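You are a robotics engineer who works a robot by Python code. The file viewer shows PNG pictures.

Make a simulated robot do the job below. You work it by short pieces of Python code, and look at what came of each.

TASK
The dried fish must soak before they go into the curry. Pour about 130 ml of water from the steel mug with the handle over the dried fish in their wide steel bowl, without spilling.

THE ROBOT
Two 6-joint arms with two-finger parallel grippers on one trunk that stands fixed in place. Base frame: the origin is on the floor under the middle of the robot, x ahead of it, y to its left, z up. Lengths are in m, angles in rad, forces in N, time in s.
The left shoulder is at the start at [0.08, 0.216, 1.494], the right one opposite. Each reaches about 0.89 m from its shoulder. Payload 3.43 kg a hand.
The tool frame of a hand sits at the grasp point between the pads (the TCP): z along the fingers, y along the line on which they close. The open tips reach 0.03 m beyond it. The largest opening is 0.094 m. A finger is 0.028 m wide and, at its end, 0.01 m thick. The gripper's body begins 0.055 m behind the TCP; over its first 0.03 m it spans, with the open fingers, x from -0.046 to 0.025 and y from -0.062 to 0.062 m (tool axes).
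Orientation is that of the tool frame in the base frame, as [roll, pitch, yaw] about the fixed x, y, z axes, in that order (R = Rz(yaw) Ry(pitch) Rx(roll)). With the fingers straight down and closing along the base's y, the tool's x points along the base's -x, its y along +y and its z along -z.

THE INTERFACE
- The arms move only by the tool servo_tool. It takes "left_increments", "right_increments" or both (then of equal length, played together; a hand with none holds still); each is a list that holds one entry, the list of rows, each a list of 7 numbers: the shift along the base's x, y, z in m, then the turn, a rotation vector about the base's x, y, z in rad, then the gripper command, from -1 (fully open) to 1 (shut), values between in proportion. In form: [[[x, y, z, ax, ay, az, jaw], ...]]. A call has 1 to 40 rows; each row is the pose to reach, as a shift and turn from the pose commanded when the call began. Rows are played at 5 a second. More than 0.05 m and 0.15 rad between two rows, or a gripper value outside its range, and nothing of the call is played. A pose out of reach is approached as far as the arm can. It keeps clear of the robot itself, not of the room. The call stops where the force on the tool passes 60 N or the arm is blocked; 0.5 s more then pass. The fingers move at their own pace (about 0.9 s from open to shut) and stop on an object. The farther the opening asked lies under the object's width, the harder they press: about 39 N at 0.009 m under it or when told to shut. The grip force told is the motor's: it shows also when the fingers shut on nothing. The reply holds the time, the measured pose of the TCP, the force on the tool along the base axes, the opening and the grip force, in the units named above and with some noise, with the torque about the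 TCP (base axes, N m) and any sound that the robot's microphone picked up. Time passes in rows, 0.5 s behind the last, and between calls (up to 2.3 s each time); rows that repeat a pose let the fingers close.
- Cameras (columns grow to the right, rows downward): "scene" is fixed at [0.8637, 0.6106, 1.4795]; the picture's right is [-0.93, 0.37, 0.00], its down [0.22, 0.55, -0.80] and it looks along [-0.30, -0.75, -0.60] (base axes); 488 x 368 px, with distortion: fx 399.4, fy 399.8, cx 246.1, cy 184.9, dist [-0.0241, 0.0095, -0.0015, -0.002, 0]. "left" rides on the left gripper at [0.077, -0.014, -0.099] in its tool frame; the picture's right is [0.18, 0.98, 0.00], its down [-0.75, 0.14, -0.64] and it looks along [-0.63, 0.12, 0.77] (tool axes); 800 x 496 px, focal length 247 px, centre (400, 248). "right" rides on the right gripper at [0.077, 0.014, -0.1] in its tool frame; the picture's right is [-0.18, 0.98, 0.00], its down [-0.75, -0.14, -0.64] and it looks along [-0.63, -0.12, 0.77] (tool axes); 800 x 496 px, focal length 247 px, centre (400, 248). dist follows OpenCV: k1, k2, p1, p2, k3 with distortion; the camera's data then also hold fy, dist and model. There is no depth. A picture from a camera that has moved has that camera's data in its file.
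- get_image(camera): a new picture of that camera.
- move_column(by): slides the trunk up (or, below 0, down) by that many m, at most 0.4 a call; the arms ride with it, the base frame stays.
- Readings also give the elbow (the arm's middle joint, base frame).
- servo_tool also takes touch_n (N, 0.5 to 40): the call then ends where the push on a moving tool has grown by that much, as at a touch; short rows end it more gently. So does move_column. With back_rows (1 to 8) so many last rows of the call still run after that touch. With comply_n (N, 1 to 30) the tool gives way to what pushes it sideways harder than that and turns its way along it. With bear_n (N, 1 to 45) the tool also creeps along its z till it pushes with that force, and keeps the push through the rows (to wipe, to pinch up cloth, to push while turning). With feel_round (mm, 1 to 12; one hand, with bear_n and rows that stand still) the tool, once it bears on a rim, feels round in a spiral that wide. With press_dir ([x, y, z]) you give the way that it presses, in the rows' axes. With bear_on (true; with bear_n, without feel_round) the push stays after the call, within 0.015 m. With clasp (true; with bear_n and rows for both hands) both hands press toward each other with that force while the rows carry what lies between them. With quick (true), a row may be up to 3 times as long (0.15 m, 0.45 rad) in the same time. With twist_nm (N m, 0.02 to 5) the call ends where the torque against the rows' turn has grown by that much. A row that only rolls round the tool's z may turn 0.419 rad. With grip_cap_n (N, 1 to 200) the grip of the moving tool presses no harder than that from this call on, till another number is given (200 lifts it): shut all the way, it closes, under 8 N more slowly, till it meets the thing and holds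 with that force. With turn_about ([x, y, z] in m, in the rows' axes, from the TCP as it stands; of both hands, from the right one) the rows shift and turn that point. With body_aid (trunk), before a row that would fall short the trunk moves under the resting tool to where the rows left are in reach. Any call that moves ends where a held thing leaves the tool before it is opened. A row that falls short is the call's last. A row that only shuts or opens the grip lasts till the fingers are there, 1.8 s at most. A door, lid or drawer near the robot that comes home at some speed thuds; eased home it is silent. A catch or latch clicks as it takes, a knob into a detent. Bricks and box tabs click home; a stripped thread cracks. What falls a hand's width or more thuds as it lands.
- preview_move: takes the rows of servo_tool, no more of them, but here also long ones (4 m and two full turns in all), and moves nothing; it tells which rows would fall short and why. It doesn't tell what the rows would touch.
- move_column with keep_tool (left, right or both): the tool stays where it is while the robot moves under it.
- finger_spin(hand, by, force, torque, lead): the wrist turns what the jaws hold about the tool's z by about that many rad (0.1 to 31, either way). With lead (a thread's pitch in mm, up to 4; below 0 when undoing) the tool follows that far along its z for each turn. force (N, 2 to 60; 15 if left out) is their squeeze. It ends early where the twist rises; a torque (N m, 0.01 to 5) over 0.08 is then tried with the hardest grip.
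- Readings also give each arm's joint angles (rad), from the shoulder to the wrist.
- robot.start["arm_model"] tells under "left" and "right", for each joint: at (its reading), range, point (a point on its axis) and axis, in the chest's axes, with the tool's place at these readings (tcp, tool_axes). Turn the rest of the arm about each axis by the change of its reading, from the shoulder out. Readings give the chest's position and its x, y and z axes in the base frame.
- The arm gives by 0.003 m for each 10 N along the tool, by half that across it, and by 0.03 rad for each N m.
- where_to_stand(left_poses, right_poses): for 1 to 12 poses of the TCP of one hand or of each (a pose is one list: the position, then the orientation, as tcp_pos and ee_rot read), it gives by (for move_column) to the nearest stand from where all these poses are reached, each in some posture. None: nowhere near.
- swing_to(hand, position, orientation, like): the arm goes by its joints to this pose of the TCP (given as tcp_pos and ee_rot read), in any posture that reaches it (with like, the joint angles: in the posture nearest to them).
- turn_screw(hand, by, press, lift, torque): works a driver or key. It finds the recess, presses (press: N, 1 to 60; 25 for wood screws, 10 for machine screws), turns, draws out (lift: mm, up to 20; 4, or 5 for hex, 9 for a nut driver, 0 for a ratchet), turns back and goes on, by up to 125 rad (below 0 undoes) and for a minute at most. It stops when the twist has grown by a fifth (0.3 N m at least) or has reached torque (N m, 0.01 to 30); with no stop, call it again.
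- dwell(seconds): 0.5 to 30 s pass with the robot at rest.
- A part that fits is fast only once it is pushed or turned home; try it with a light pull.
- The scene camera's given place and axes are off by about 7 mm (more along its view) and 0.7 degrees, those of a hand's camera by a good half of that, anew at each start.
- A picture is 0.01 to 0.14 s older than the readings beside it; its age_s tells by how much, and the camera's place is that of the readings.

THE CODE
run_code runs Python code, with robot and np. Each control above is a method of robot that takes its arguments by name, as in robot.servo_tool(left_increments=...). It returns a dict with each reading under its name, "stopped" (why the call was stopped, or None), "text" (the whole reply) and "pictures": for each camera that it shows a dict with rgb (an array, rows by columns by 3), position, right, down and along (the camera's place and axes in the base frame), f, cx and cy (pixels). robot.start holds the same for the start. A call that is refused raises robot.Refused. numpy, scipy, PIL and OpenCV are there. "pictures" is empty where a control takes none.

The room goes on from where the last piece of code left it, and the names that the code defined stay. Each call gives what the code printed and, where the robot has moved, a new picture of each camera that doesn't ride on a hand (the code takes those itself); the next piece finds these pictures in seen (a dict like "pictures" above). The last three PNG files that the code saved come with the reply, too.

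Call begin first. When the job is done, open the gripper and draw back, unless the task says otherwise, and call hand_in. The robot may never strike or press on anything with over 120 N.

Request:
begin()

```text
The code runs in /workdir/runs/start0.
t: 0.0
left_tcp_pos: [0.5834, 0.2035, 1.0825]
left_ee_rot: [3.14, 0.001, 3.141]
left_contact_force: [0.1, 0.4, 0.1]
left_moment: [0.03, 0.02, 0.0]
left_gripper_width: 0.094
left_gripper_force: 0.1
left_joint angles: [-0.026, 0.473, 0.0, 1.525, 0.0, -1.998, 0.024]
left_elbow: [0.2805, 0.2104, 1.1887]
right_tcp_pos: [0.4087, -0.6112, 1.0807]
right_ee_rot: [3.141, -0.001, -3.14]
right_contact_force: [0.7, 0.0, 0.4]
right_moment: [-0.03, -0.01, -0.02]
right_gripper_width: 0.0939
right_gripper_force: 0.0
right_joint angles: [0.876, 0.504, 0.0, 1.473, 0.0, -1.977, -0.876]
right_elbow: [0.2149, -0.377, 1.1948]
trunk travel left (down, up): [-0.825, 0.015]
chest position: [-0.0002, -0.001, 1.4941]
chest axes: [[1.0, -0.0002, -0.0003], [0.0002, 1.0, 0.0001], [0.0003, -0.0001, 1.0]]
at 0 s; pictures: scene
```

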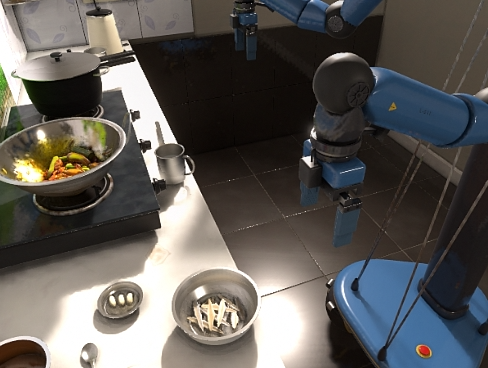

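```python
from PIL import Image
import json
print(robot.start.keys())
print(robot.start['arm_model'])
def save(p,name,scale=1):
    im=Image.fromarray(p['rgb'])
    if scale!=1: im=im.resize((int(im.width*scale),int(im.height*scale)),Image.LANCZOS)
    im.save(name)
s=robot.get_image(camera='scene'); 
print(s['text'])
S=s['pictures']['scene']
print({k:v for k,v in S.items() if k!='rgb'})
save(S,'s.png',3)
L=robot.get_image(camera='left')['pictures']['left']; save(L,'l.png',1.5)
R=robot.get_image(camera='right')['pictures']['right']; save(R,'r.png',1.5)
print({k:v for k,v in L.items() if k!='rgb'})
print({k:v for k,v in R.items() if k!='rgb'})
```

```text
dict_keys(['stopped', 'text', 't', 'left_tcp_pos', 'left_ee_rot', 'left_contact_force', 'left_moment', 'left_gripper_width', 'left_gripper_force', 'left_joint angles', 'left_elbow', 'right_tcp_pos', 'right_ee_rot', 'right_contact_force', 'right_moment', 'right_gripper_width', 'right_gripper_force', 'right_joint angles', 'right_elbow', 'trunk travel left (down, up)', 'chest position', 'chest axes', 'pictures', 'arm_model'])
{'left': {'at': [-0.02531, 0.47351, 0.0, 1.52507, 0.0, -1.99858, 0.02513], 'range': [[-1.8675, 1.8675], [-1.15192, 2.16421], [0.0, 0.0], [0.03491, 2.56563], [-2.86234, 2.86234], [-2.00713, 2.00713], [-3.00197, 3.00197]], 'point': [[0.0796, 0.2158, 0.1021], [0.0796, 0.2158, 0.0002], [0.1292, 0.2145, -0.0965], [0.2778, 0.2107, -0.3054], [0.3856, 0.208, -0.2969], [0.582, 0.203, -0.2073], [0.582, 0.203, -0.2773]], 'axis': [[-0.0003, 0.0001, 1.0], [-0.0254, -0.9997, 0.0001], [0.0, 0.0, 0.0], [-0.0254, -0.9997, 0.0001], [-0.9095, 0.023, -0.4151], [-0.0253, -0.9997, 0.0], [-0.0003, 0.0001, 1.0]], 'slides': [False, False, False, False, False, False, False], 'tcp': [0.5821, 0.203, -0.4123], 'tool_axes': [[-1.0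, 0.0002, -0.0003], [0.0002, 1.0, -0.0001], [0.0003, -0.0001, -1.0]]}, 'right': {'at': [0.87685, 0.50457, 0.0, 1.47306, 0.0, -1.97763, -0.87668], 'range': [[-1.8675, 1.8675], [-1.15192, 2.16421], [0.0, 0.0], [0.03491, 2.56563], [-2.86234, 2.86234], [-2.00713, 2.00713], [-3.00197, 3.00197]], 'point': [[0.0796, -0.2155, 0.1021], [0.0796, -0.2155, 0.0002], [0.1133, -0.2559, -0.0949], [0.2125, -0.3751, -0.2991], [0.2815, -0.4581, -0.2928], [0.4083, -0.6105, -0.2074], [0.4084, -0.6106, -0.2774]], 'axis': [[0.0003, -0.0001, -1.0], [-0.7687, -0.6396, -0.0001], [0.0, 0.0, 0.0], [-0.7687, -0.6396, -0.0001], [0.5873, -0.7059, 0.3959], [-0.7687, -0.6396, -0.0001], [0.0002, -0.0001, -1.0]], 'slides': [False, False, False, False, False, False, False], 'tcp': [0.4084, -0.6106, -0.4124], 'tool_axes': [[-1.0, 0.0001, -0.0002], [0.0001, 1.0, -0.0001], [0.0002, -0.0001, -1.0]]}}
taken
{'position': array([0.8637, 0.6106, 1.4795]), 'right': array([-0.9298,  0.3682,  0.    ]), 'down': array([ 0.2194,  0.554 , -0.8031]), 'along': array([-0.2957, -0.7467, -0.5959]), 'f': 399.4, 'cx': 246.1, 'cy': 184.9, 'fy': 399.8, 'dist': array([-0.0241,  0.0095, -0.0015, -0.002 ,  0.    ]), 'model': 'radial', 'age_s': 0.021}
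{'position': array([0.5062, 0.1888, 1.1778]), 'right': array([-1.839e-01,  9.830e-01, -6.000e-04]), 'down': array([0.7539, 0.1414, 0.6417]), 'along': array([ 0.6308,  0.1175, -0.767 ]), 'f': 247.3, 'cx': 400.0, 'cy': 248.0, 'age_s': 0.042}
{'position': array([ 0.3325, -0.5972,  1.1811]), 'right': array([ 1.845e-01,  9.828e-01, -5.000e-04]), 'down': array([ 0.7527, -0.141 ,  0.6431]), 'along': array([ 0.632 , -0.119 , -0.7658]), 'f': 247.3, 'cx': 400.0, 'cy': 248.0, 'age_s': 0.031}
at 0 s; pictures: s.png, l.png, r.png
```

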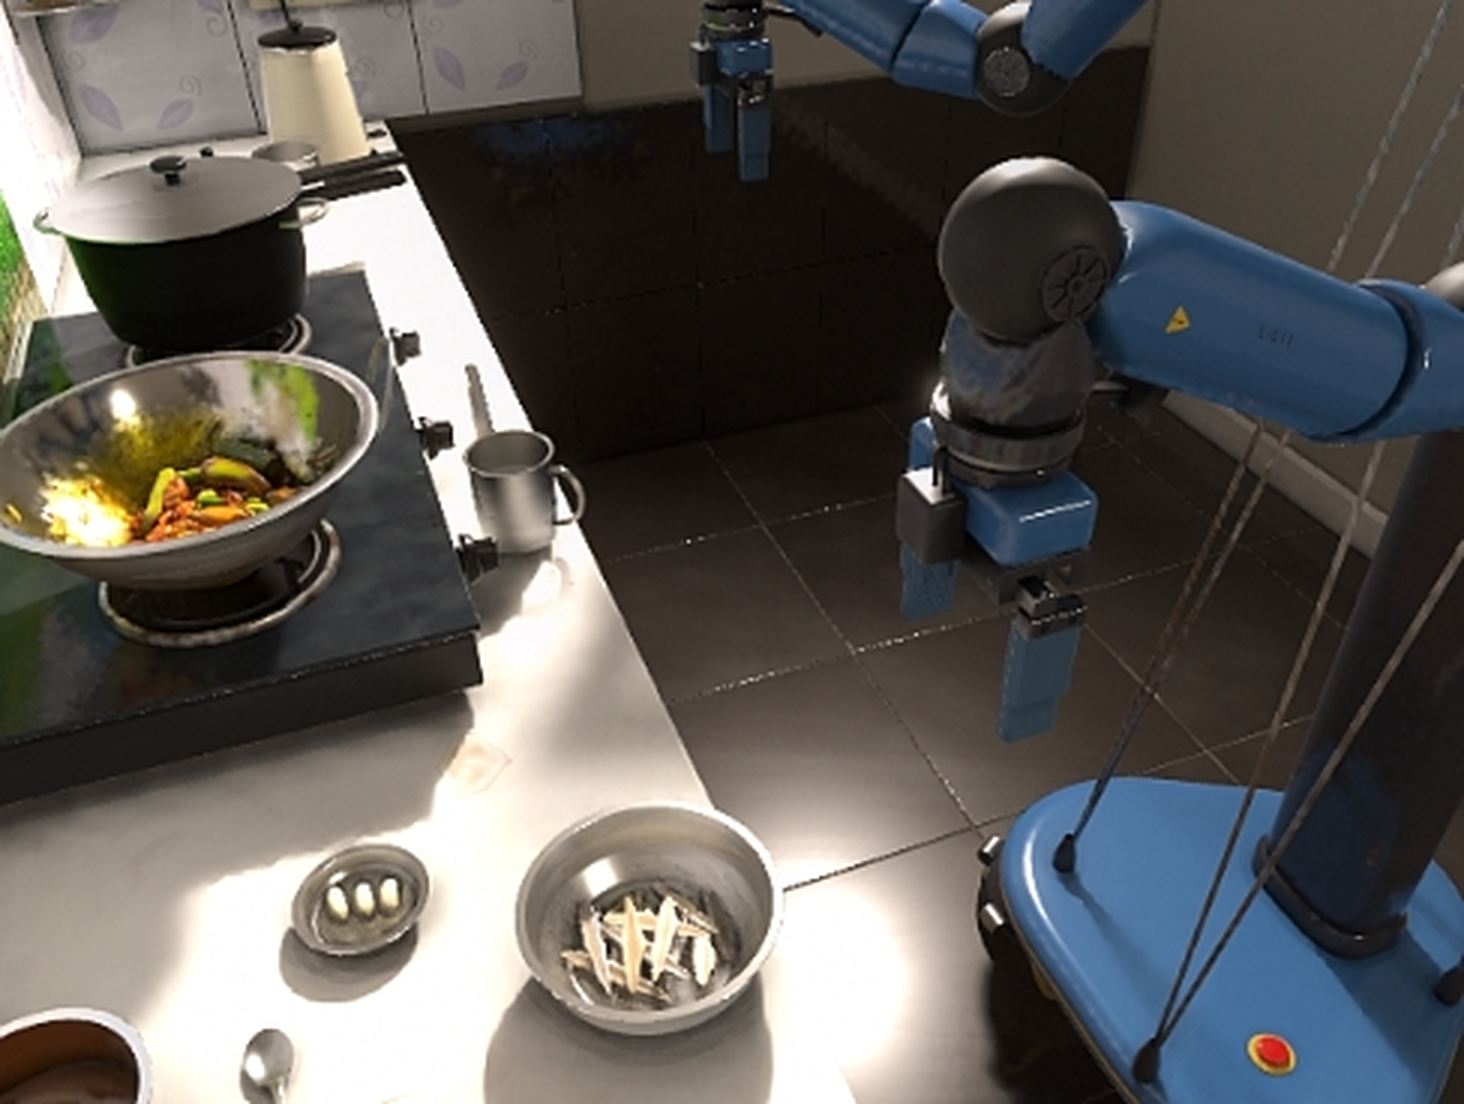

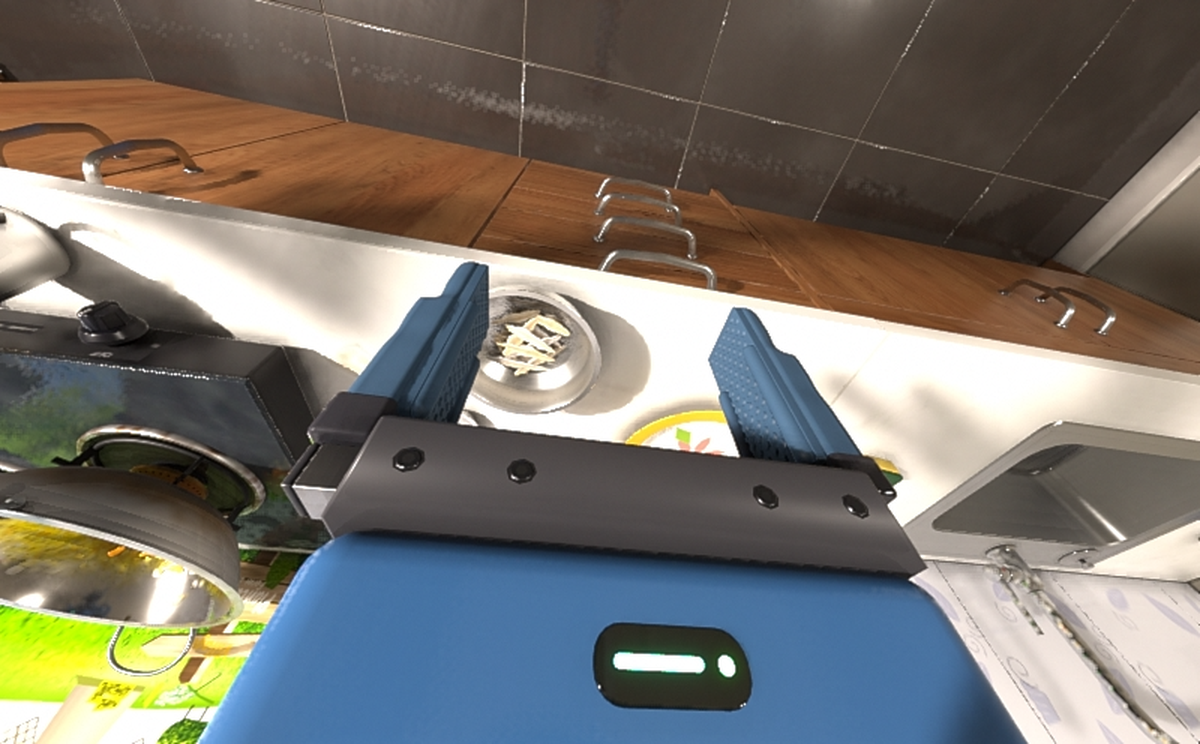

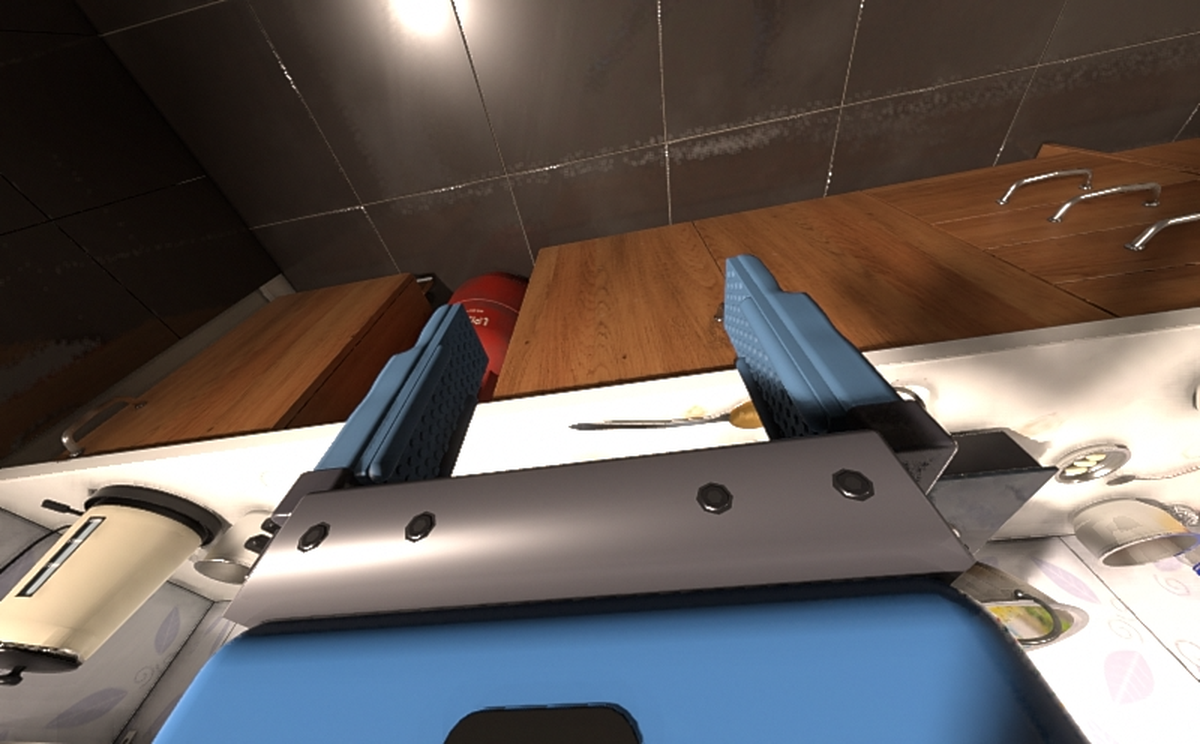

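```python
import cv2
from scipy.spatial.transform import Rotation as Rot
def ray(p,u,v):
    f=p['f']; fy=p.get('fy',f)
    if 'dist' in p:
        K=np.array([[f,0,p['cx']],[0,fy,p['cy']],[0,0,1]])
        x,y=cv2.undistortPoints(np.array([[[u,v]]],float),K,np.array(p['dist'],float))[0,0]
    else:
        x=(u-p['cx'])/f;y=(v-p['cy'])/fy
    d=x*np.array(p['right'])+y*np.array(p['down'])+np.array(p['along'])
    return np.array(p['position']),d/np.linalg.norm(d)
def proj(p,P):
    P=np.atleast_2d(P)-np.array(p['position'])
    x=P@np.array(p['right']);y=P@np.array(p['down']);z=P@np.array(p['along'])
    x=x/z;y=y/z
    if 'dist' in p:
        k1,k2,p1,p2,k3=p['dist'];r2=x*x+y*y
        g=1+k1*r2+k2*r2**2+k3*r2**3
        x,y=x*g+2*p1*x*y+p2*(r2+2*x*x),y*g+p1*(r2+2*y*y)+2*p2*x*y
    return np.stack([p['f']*x+p['cx'],p.get('fy',p['f'])*y+p['cy']],1)
def tri(obs):
    A=np.zeros((3,3));b=np.zeros(3);rs=[]
    for p,u,v in obs:
        o,d=ray(p,u,v);M=np.eye(3)-np.outer(d,d);A+=M;b+=M@o;rs.append((o,M))
    X=np.linalg.solve(A,b)
    return X,[float(np.linalg.norm(M@(X-o))) for o,M in rs]
def onz(p,u,v,z):
    o,d=ray(p,u,v);return o+d*(z-o[2])/d[2]
def crop(p,box,name,scale=4):
    im=Image.fromarray(p['rgb']).crop(box)
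    im.resize((int(im.width*scale),int(im.height*scale)),Image.BICUBIC).save(name)
np.set_printoptions(precision=4,suppress=True)
print('fish',tri([(S,640/3,945/3),(L,530/1.5,343/1.5)]))
print('garlic',tri([(S,362/3,900/3),(R,1092/1.5,462/1.5)]))
print('knob',tri([(S,487/3,555/3),(L,100/1.5,318/1.5)]))
for z in (0.8,0.85,0.9):
    print(z,onz(S,515/3,535/3,z),onz(S,710/3,800/3,z),onz(S,590/3,550/3,z))
crop(S,(130,110,210,210),'a.png',10)
crop(S,(160,255,275,355),'b.png',8)
```

```text
fish (array([0.7551, 0.1596, 0.8373]), [0.0047400031457568515, 0.004740003145756854])
garlic (array([0.9193, 0.0538, 0.8335]), [0.010607762779880544, 0.01060776277988061])
knob (array([ 0.7627, -0.2176,  0.8868]), [0.005386557269921799, 0.005386557269921902])
0.8 [ 0.7167 -0.3506  0.8   ] [0.6592 0.0371 0.8   ] [ 0.6556 -0.3     0.8   ]
0.85 [ 0.7275 -0.2799  0.85  ] [0.6743 0.0793 0.85  ] [ 0.6709 -0.233   0.85  ]
0.9 [ 0.7383 -0.2092  0.9   ] [0.6893 0.1215 0.9   ] [ 0.6862 -0.166   0.9   ]
at 0 s; pictures: a.png, b.png
```

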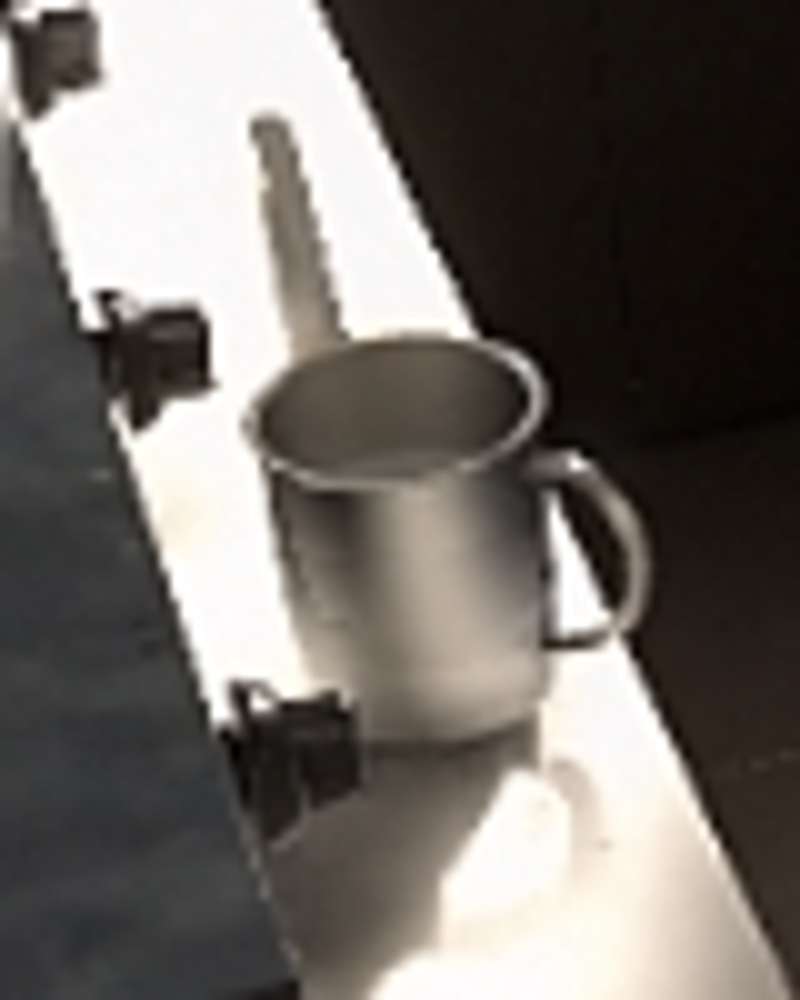

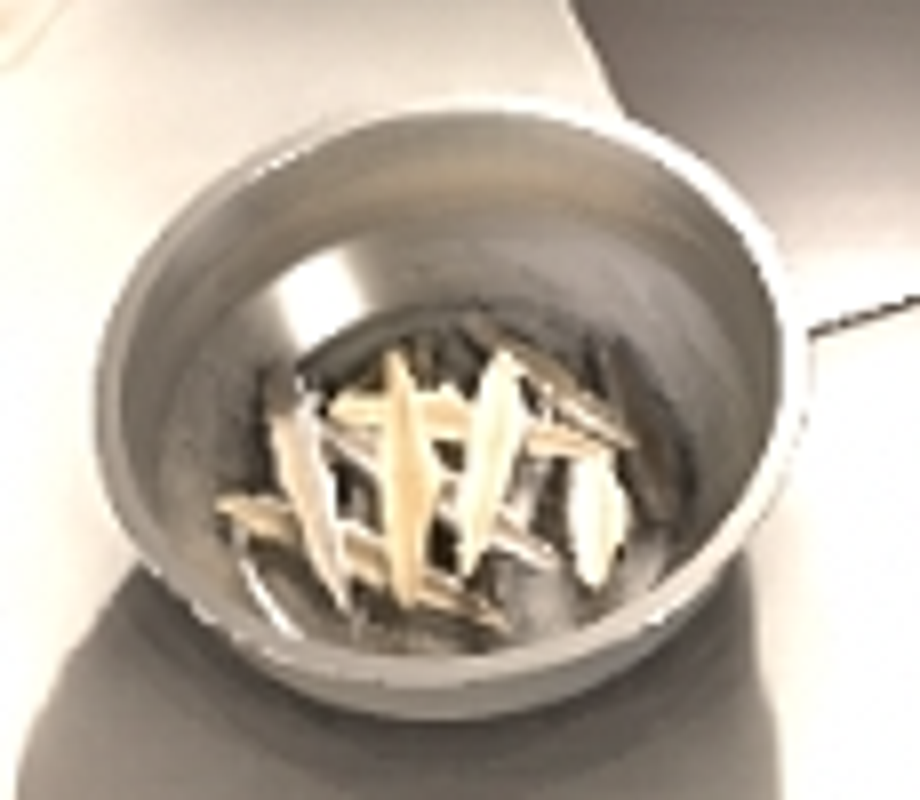

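```python
def RM(e): return Rot.from_euler('xyz',e)
cmd={h:[np.array(robot.start[h+'_tcp_pos'],float),RM(robot.start[h+'_ee_rot'])] for h in('left','right')}
jaw={'left':-1.0,'right':-1.0}
last=robot.start
def show(r,h):
    print('t',r['t'],'stop',r['stopped'],'pos',np.array(r[h+'_tcp_pos']),'rot',np.array(r[h+'_ee_rot']),'F',r[h+'_contact_force'],'M',r[h+'_moment'],'w',r[h+'_gripper_width'],r[h+'_gripper_force'],'q',r[h+'_joint angles'])
def rows_to(h,P,Rt,step=0.03,astep=0.1,j=None,n=None,smooth=True):
    p0,R0=cmd[h]
    dp=np.array(P)-p0; rv=(Rt*R0.inv()).as_rotvec()
    k=1.6 if smooth else 1
    if n is None: n=int(max(1,np.ceil(k*np.linalg.norm(dp)/step),np.ceil(k*np.linalg.norm(rv)/astep)))
    s=np.arange(1,n+1)/n
    if smooth: s=0.5-0.5*np.cos(np.pi*s)
    jj=jaw[h] if j is None else j
    return [list(map(float,[*(dp*a),*(rv*a),jj])) for a in s]
def play(h,rows,quiet=False,**kw):
    global last
    done=np.zeros(3);doneR=Rot.identity()
    for i in range(0,len(rows),40):
        ch=[[*map(float,np.array(r[:3])-done),*map(float,(Rot.from_rotvec(r[3:6])*doneR.inv()).as_rotvec()),float(r[6])] for r in rows[i:i+40]]
        r=robot.servo_tool(**{h+'_increments':[ch]},**kw); last=r
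        jaw[h]=ch[-1][6]
        if r['stopped']:
            cmd[h]=[np.array(r[h+'_tcp_pos']),RM(r[h+'_ee_rot'])]
            print('STOPPED',r['text']);return r
        cmd[h]=[cmd[h][0]+np.array(ch[-1][:3]),Rot.from_rotvec(ch[-1][3:6])*cmd[h][1]]
        done=np.array(rows[min(i+39,len(rows)-1)][:3]);doneR=Rot.from_rotvec(rows[min(i+39,len(rows)-1)][3:6])
    e=np.array(r[h+'_tcp_pos'])-cmd[h][0]; ea=(RM(r[h+'_ee_rot'])*cmd[h][1].inv()).as_rotvec()
    if not quiet: show(r,h); print('   err',e,ea)
    return r
def move(h,P,Rt=None,step=0.03,astep=0.1,j=None,n=None,**kw):
    if Rt is None: Rt=cmd[h][1]
    return play(h,rows_to(h,P,Rt,step,astep,j,n),**kw)
def pic(c): return robot.get_image(camera=c)['pictures'][c]
DOWN=RM([np.pi,0,np.pi])
print(robot.preview_move(right_increments=[rows_to('right',[0.69,-0.33,1.10],DOWN)])['text'])
r=move('right',[0.69,-0.33,1.10],DOWN)
print(r['text'])
R1=pic('right');save(R1,'r.png',1.5)
```

```text
every row is in reach
t 4.8 stop None pos [ 0.6915 -0.3274  1.0994] rot [ 3.141 -0.002 -3.14 ] F [0.4, -0.3, 0.0] M [0.0, 0.02, 0.01] w 0.0939 0.0 q [0.182, 0.876, 0.0, 0.86, 0.0, -1.737, -0.182]
   err [ 0.0015  0.0026 -0.0006] [0.0006 0.002  0.0016]
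t: 4.8
left_tcp_pos: [0.5835, 0.2037, 1.0824]
left_ee_rot: [3.14, 0.001, 3.141]
left_contact_force: [0.8, 0.0, 0.2]
left_moment: [-0.02, -0.02, 0.0]
left_gripper_width: 0.094
left_gripper_force: 0.0
left_joint angles: [-0.024, 0.473, 0.0, 1.524, 0.0, -1.998, 0.024]
left_elbow: [0.2805, 0.2104, 1.1887]
right_tcp_pos: [0.6915, -0.3274, 1.0994]
right_ee_rot: [3.141, -0.002, -3.14]
right_contact_force: [0.4, -0.3, 0.0]
right_moment: [0.0, 0.02, 0.01]
right_gripper_width: 0.0939
right_gripper_force: 0.0
right_joint angles: [0.182, 0.876, 0.0, 0.86, 0.0, -1.737, -0.182]
right_elbow: [0.3771, -0.2698, 1.291]
right joints allow a turn about the tool's z of: [3.142, -2.793]
trunk travel left (down, up): [-0.825, 0.015]
chest position: [-0.0001, -0.001, 1.4941]
chest axes: [[1.0, 0.0, -0.0004], [0.0, 1.0, 0.0001], [0.0004, -0.0001, 1.0]]
at 5 s; pictures: scene, r.png
```

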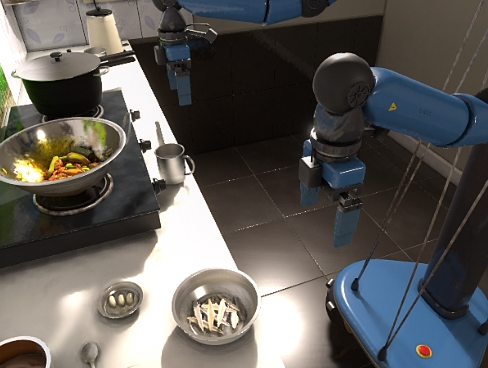

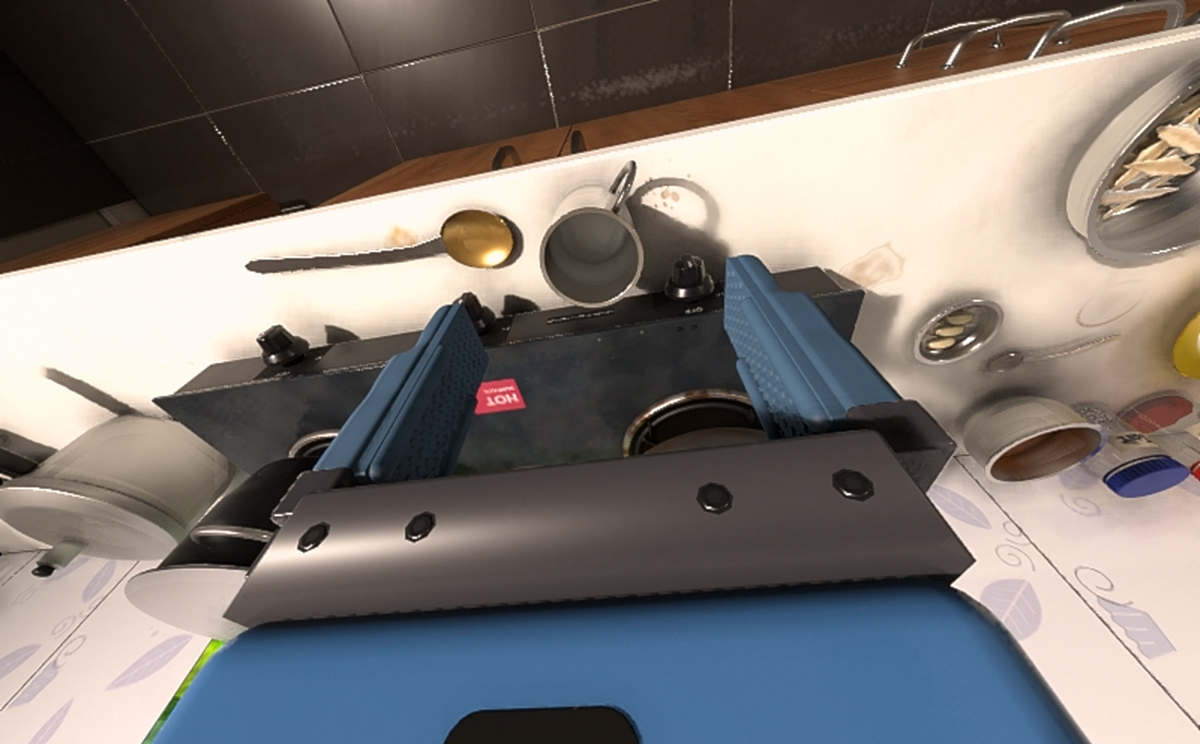

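```python
S1=pic('scene')
print('rim c',tri([(S1,169.8,151.0),(R1,591/1.5,256/1.5)]))
for z in (0.98,1.02,1.06): print('wok edge',onz(S1,126,135,z))
move('right',[0.69,-0.32,1.01])
R2=pic('right');save(R2,'r.png',1.5)
crop(R2,(310,130,490,310),'a.png',6)
```

```text
rim c (array([ 0.7226, -0.3404,  0.9047]), [0.01036016821470635, 0.010360168214706332])
wok edge [ 0.8199 -0.3231  0.98  ]
wok edge [ 0.8234 -0.2483  1.02  ]
wok edge [ 0.8269 -0.1735  1.06  ]
t 6.3 stop None pos [ 0.6895 -0.3195  1.0105] rot [ 3.141 -0.001 -3.14 ] F [-0.1, -0.5, 0.4] M [0.0, -0.01, 0.05] w 0.0939 0.1 q [0.168, 0.918, 0.0, 0.49, 0.0, -1.408, -0.168]
   err [-0.0005  0.0005  0.0005] [0.0006 0.001  0.0016]
at 6 s; pictures: scene, r.png, a.png
```

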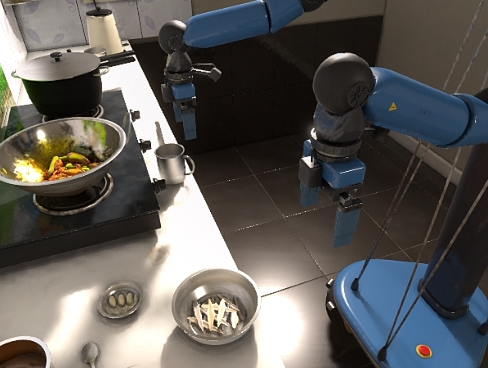

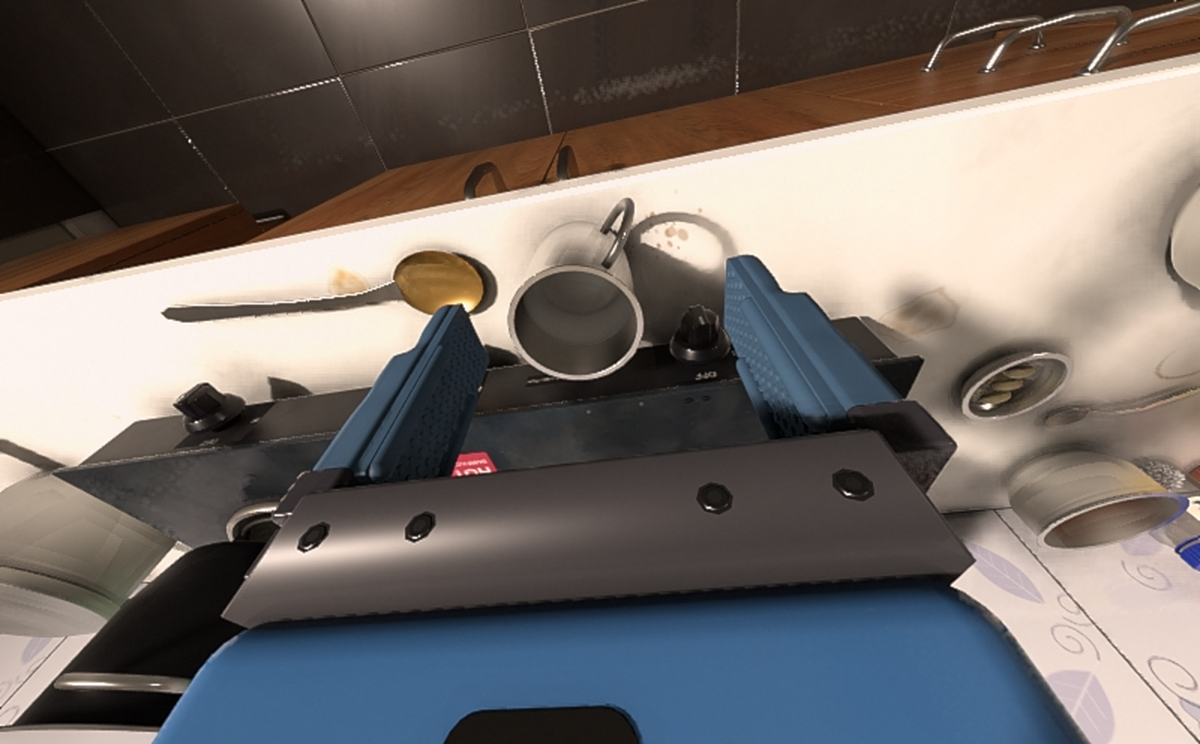

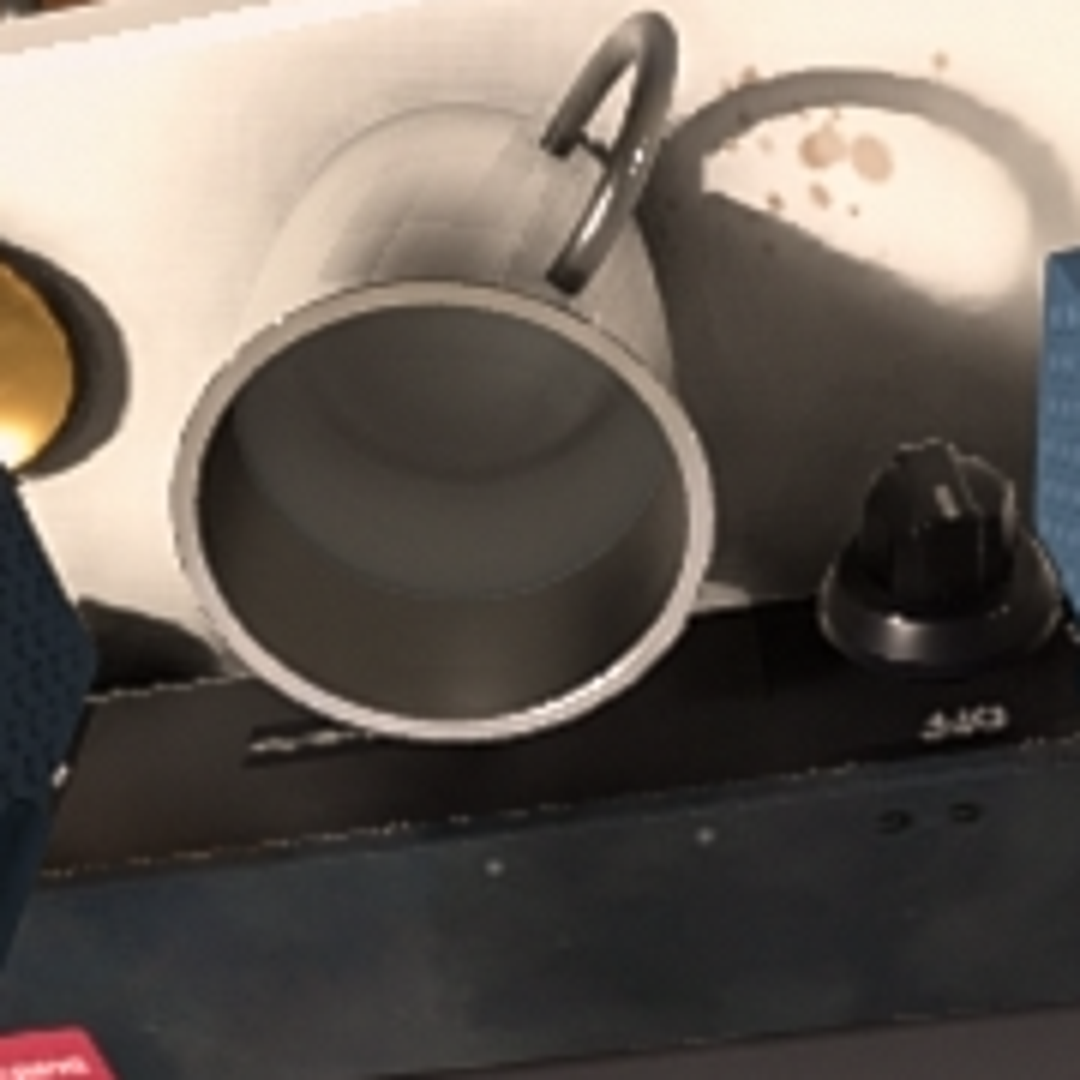

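```python
views=[R1,R2]
move('right',[0.69,-0.22,1.03]); R3=pic('right')
move('right',[0.68,-0.44,1.03]); R4=pic('right')
move('right',[0.74,-0.33,1.02]); R5=pic('right')
move('right',[0.69,-0.33,1.05])
views+=[R3,R4,R5]
for i,p in enumerate([R3,R4,R5]): save(p,f'v{i}.png',1.5)
```

```text
t 7.9 stop None pos [ 0.6885 -0.219   1.0291] rot [ 3.141 -0.001 -3.14 ] F [0.7, 0.5, -0.1] M [0.02, -0.02, 0.02] w 0.0939 0.1 q [0.007, 0.826, 0.0, 0.735, 0.0, -1.56, -0.005]
   err [-0.0015  0.001  -0.0009] [0.0006 0.001  0.0016]
t 10.5 stop None pos [ 0.6803 -0.4238  1.0301] rot [ 3.141 -0.001 -3.14 ] F [0.9, 1.4, -0.2] M [-0.02, -0.02, -0.01] w 0.0939 0.0 q [0.335, 1.1, 0.0, 0.187, 0.0, -1.286, -0.335]
   err [0.0003 0.0162 0.0001] [0.0006 0.001  0.0016]
t 11.6 stop None pos [ 0.6827 -0.4098  1.029 ] rot [-3.139  0.004 -3.141] F [-0.7, 1.5, 0.2] M [-0.02, 0.01, 0.0] w 0.0939 0.1 q [0.311, 1.044, 0.0, 0.291, 0.0, -1.33, -0.311]
   err [-0.0573 -0.0798  0.009 ] [-0.0026 -0.004   0.0006]
t 12.9 stop None pos [ 0.6331 -0.4112  1.0598] rot [-3.138  0.005  3.14 ] F [0.7, 0.4, 0.0] M [0.0, -0.02, 0.04] w 0.0939 0.0 q [0.339, 0.714, 0.0, 1.035, 0.0, -1.74, -0.339]
   err [-0.0569 -0.0812  0.0098] [-0.0036 -0.005  -0.0016]
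at 13 s; pictures: scene, v0.png, v1.png, v2.png
```

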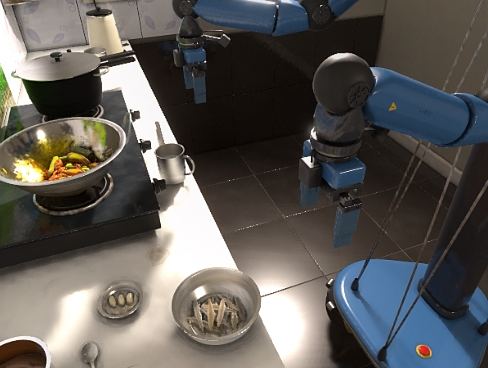

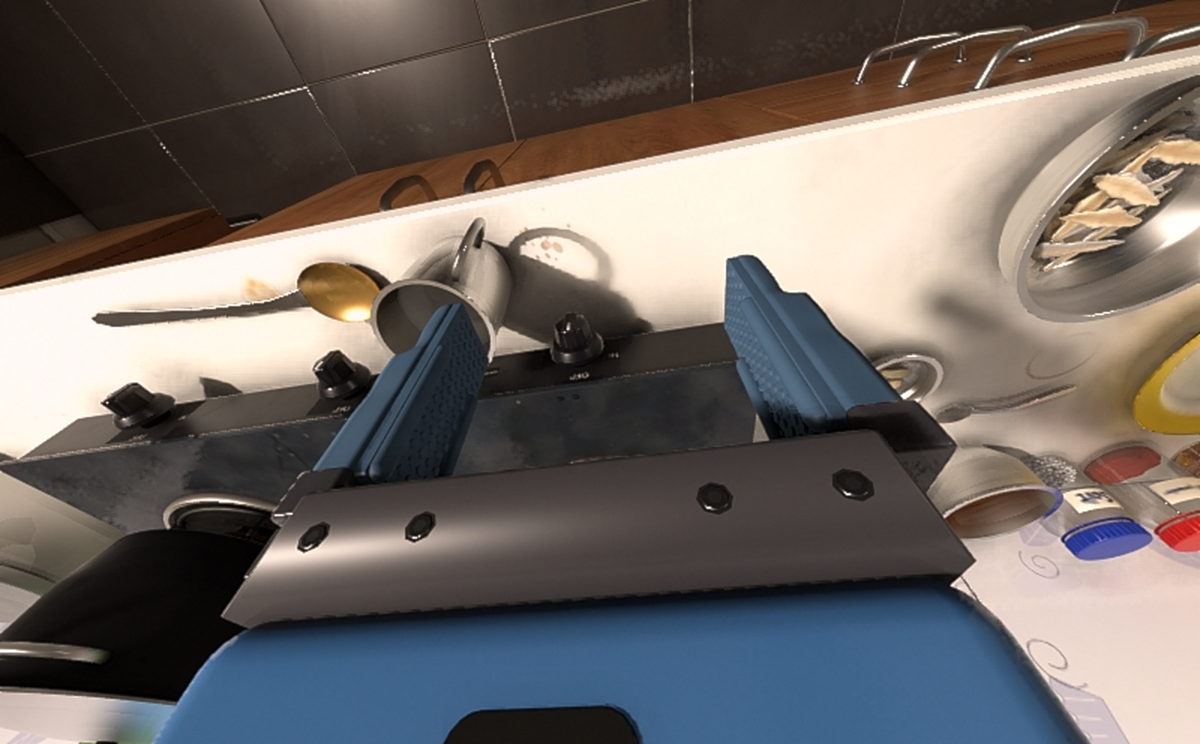

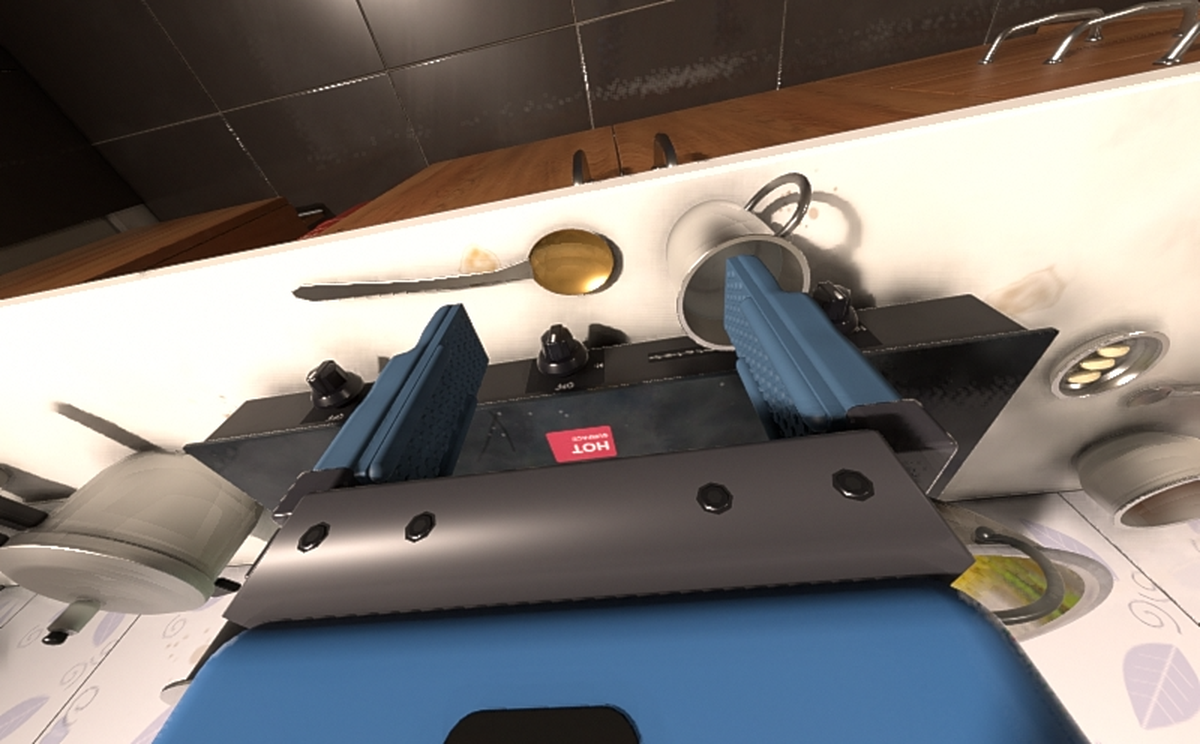

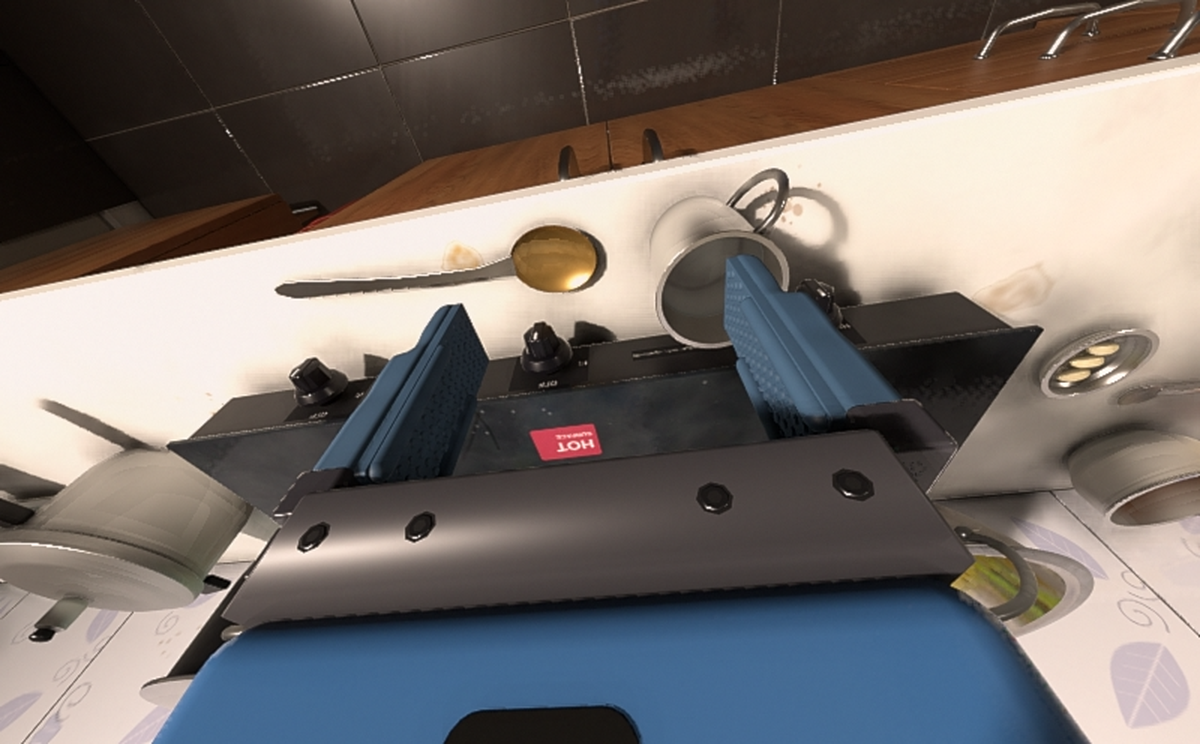

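```python
def sync(h,r=None):
    r=r or last
    cmd[h]=[np.array(r[h+'_tcp_pos'],float),RM(r[h+'_ee_rot'])]
sync('right')
_play=play
def play(h,rows,quiet=False,**kw):
    r=_play(h,rows,quiet,**kw)
    e=np.array(r[h+'_tcp_pos'])-cmd[h][0]; ea=(RM(r[h+'_ee_rot'])*cmd[h][1].inv()).magnitude()
    if np.linalg.norm(e)>0.008 or ea>0.04:
        print('OFF, resync',e,ea);print(r['text']); sync(h,r)
    return r
from scipy.optimize import least_squares
from scipy.ndimage import map_coordinates, gaussian_filter
def circ(c,r,n=120,ax=None):
    t=np.linspace(0,2*np.pi,n,endpoint=False)
    return np.array(c)+r*np.stack([np.cos(t),np.sin(t),0*t],1)
# hand-picked outer rim points
pts={1:[(310+x/6,130+y/6) for x,y in [(170,505),(200,390),(300,305),(430,279),(560,297),(670,385),(716,510),(680,635),(570,722),(450,744),(320,715),(215,630)]],
 0:[(x/1.5,y/1.5) for x,y in [(540,256),(591,207),(643,256),(592,306)]],
 2:[(x/1.5,y/1.5) for x,y in [(371,315),(415,280),(494,335),(385,346)]],
 3:[(x/1.5,y/1.5) for x,y in [(677,305),(755,235),(810,275),(715,349),(700,260)]],
 4:[(x/1.5,y/1.5) for x,y in [(656,300),(730,231),(789,275),(705,348),(680,252)]]}
def res(x):
    out=[]
    for i,ps in pts.items():
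        for u,v in ps:
            P=onz(views[i],u-.5,v-.5,x[2]); out.append(np.hypot(*(P[:2]-x[:2]))-x[3])
    return out
f=least_squares(res,[0.72,-0.32,0.92,0.04]);print(f.x,np.std(f.fun))
def overlay(p,curves,box,name=None,scale=5):
    im=np.array(Image.fromarray(p['rgb']).crop(box).resize(((box[2]-box[0])*scale,(box[3]-box[1])*scale),Image.BICUBIC))
    cols=[(255,0,0),(0,255,0),(0,120,255),(255,255,0),(255,0,255),(0,255,255)]
    for k,C in enumerate(curves):
        for u,v in proj(p,C):
            cv2.circle(im,(int((u+.5-box[0])*scale),int((v+.5-box[1])*scale)),1,cols[k%6],-1)
    if name: Image.fromarray(im).save(name)
    return im
ims=[]
for p in views+[S1]:
    u,v=proj(p,f.x[:3]-[0,0,0.03])[0].astype(int)
    ims.append(overlay(p,[circ(f.x[:3],f.x[3],60)],(u-70,v-70,u+70,v+70),scale=4))
Image.fromarray(np.vstack([np.hstack(ims[:3]),np.hstack(ims[3:])])).save('a.png')
```

```text
[ 0.7317 -0.3423  0.92    0.0409] 0.0010829711255809676
at 13 s; pictures: a.png
```

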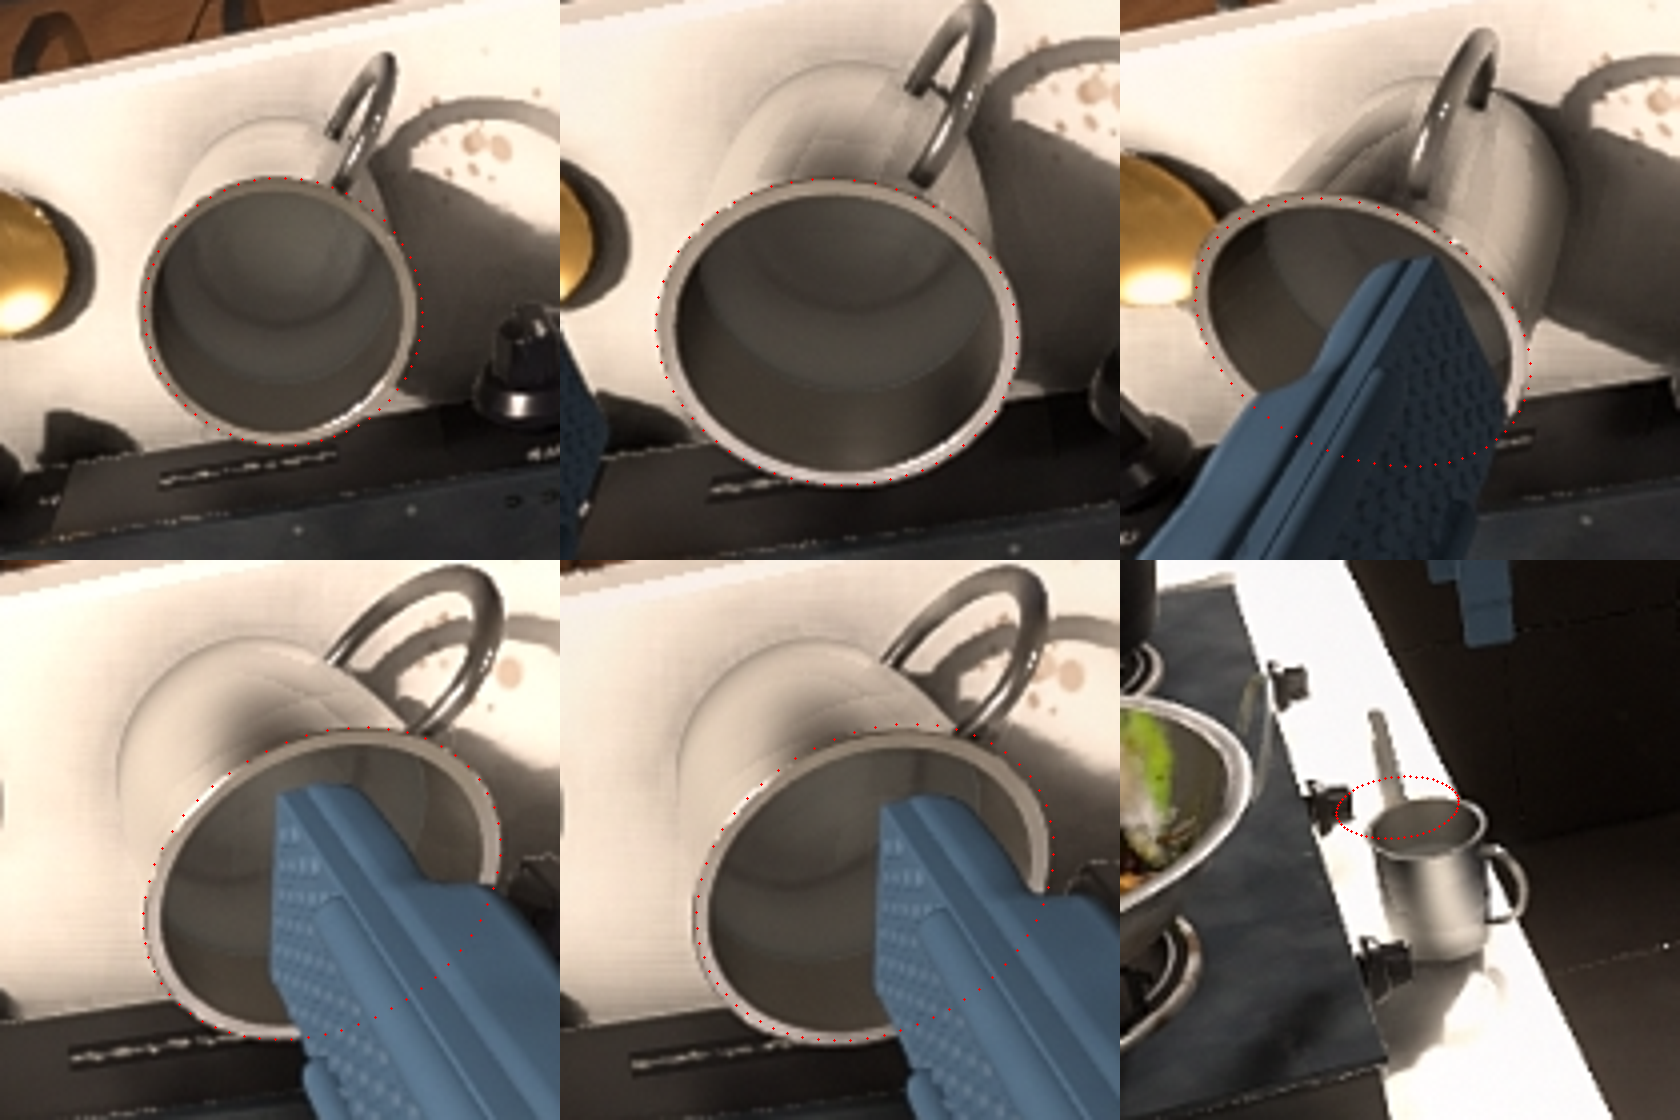

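```python
C0=f.x.copy()
def c6(l): return [(310+x/6-.5,130+y/6-.5) for x,y in l]
inner=c6([(198,510),(230,400),(320,325),(430,303),(550,320),(650,400),(689,515),(655,625),(560,702),(450,720),(330,692),(240,620)])
def fitc(p,ps,z,x0):
    def r_(x): return [np.hypot(*(onz(p,u,v,z)[:2]-x[:2]))-x[2] for u,v in ps]
    g=least_squares(r_,x0); return g.x,np.std(g.fun)
print('outer',fitc(R2,[(u-.5,v-.5) for u,v in pts[1]],0.92,[.73,-.34,.04]))
ci,_=fitc(R2,inner,0.92,[.73,-.34,.04]);print('inner',ci,_)
water=c6([(232,420),(255,490),(310,555),(385,592),(460,602),(540,592),(610,555),(655,500),(672,455)])
bottom=c6([(310,385),(350,435),(410,468),(470,477),(540,465),(600,425),(625,390)])
base=c6([(310,185),(360,135),(420,106),(470,102),(530,115)])
for nm,ps in(('water',water),('bottom',bottom),('base',base)):
    def r_(x): return [np.hypot(*(onz(R2,u,v,x[0])[:2]-ci[:2]))-x[1] for u,v in ps]
    g=least_squares(r_,[0.86,0.036]);print(nm,g.x,np.std(g.fun))
    for rr in (0.034,0.036,0.037):
        g=least_squares(lambda x:r_([x[0],rr]),[0.86]);print('   ',rr,g.x,np.std(g.fun))
# handle
def vp(i,x,y,k):
    p=views[i];u,v=proj(p,C0[:3]-[0,0,0.03])[0].astype(int)
    return (p,u-70+(x-560*(k%3))/4-.5,v-70+(y-560*(k//3))/4-.5)
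print('handle top root',tri([vp(0,341,187,0),vp(1,922,180,1),vp(2,1420,193,2),vp(3,412,733,3)]))
print('handle low root',tri([vp(0,332,137,0),vp(1,913,88,1),vp(2,1478,103,2),vp(3,335,664,3)]))
print('handle apex',tri([vp(0,386,64,0),vp(1,979,13,1),vp(2,1482,40,2),vp(3,482,583,3)]))
print('knob1 tip',tri([(R2,700/1.5,312/1.5),(R3,570/1.5,318/1.5),(R1,690/1.5,260/1.5)]))
print('knob2 tip',tri([(R3,333/1.5,358/1.5),(R4,558/1.5,330/1.5),(R5,541/1.5,327/1.5)]))
print('ladle',tri([(R2,438/1.5,282/1.5),(R3,340/1.5,292/1.5),(R4,571/1.5,262/1.5),(R1,477/1.5,238/1.5)]))
print('stain',tri([(R2,671/1.5,232/1.5),(R3,545/1.5,243/1.5),(R1,664/1.5,195/1.5)]))
print('stove corner top',tri([(R2,922/1.5,357/1.5),(R4,1058/1.5,330/1.5),(R1,863/1.5,291/1.5)]))
print('wok handle', onz(R4,1060/1.5,590/1.5,1.0))
```

```text
outer (array([ 0.7319, -0.3416,  0.0415]), np.float64(0.0003185887703774454))
inner [ 0.7311 -0.3413  0.0372] 0.00028564379545284197
water [0.8864 0.0376] 0.00028261988273151626
    0.034 [0.8929] 0.0013278578316266376
    0.036 [0.8893] 0.0006350701680387338
    0.037 [0.8876] 0.0003563955219822887
bottom [0.8482 0.0336] 0.00023498580162473155
    0.034 [0.8473] 0.00025614296550035263
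    0.036 [0.8433] 0.0005921534330487336
    0.037 [0.8413] 0.0007869557073045012
base [0.8319 0.0353] 0.00015887756575221033
    0.034 [0.8273] 0.00045141212787206227
    0.036 [0.8345] 0.00027576056584589813
    0.037 [0.8382] 0.0005445242531131952
handle top root (array([ 0.7013, -0.3186,  0.9047]), [0.0011576077067214148, 0.001469654476440221, 0.0005734832047130136, 6.270846331095099e-05])
handle low root (array([ 0.7016, -0.3195,  0.8479]), [0.0016544084629950943, 0.0006235070047772289, 0.001521549127317567, 0.001400981901517562])
handle apex (array([ 0.6769, -0.2997,  0.8821]), [0.002488231936522411, 0.00029912939355742713, 0.002445196432372424, 0.002307612646312609])
knob1 tip (array([ 0.765 , -0.2587,  0.8717]), [0.0009464859056470403, 0.0018595831177626264, 0.001720151330520529])
knob2 tip (array([ 0.7657, -0.4758,  0.8693]), [0.00013923711137934068, 0.0009259263664939681, 0.0010272531067765805])
ladle (array([ 0.7209, -0.4555,  0.8388]), [0.0008881593196543644, 0.0008626328598072972, 0.0011865424785184138, 0.0010952086220584526])
stain (array([ 0.7179, -0.2716,  0.8273]), [0.002339264900501357, 0.0023394758065086135, 0.002173112466205501])
stove corner top (array([ 0.8026, -0.1207,  0.9123]), [0.0011448421966314356, 9.220984987450225e-05, 0.0010548894180207476])
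wok handle [ 1.0366 -0.0691  1.    ]
at 13 s; pictures: none, as the robot has not moved
```

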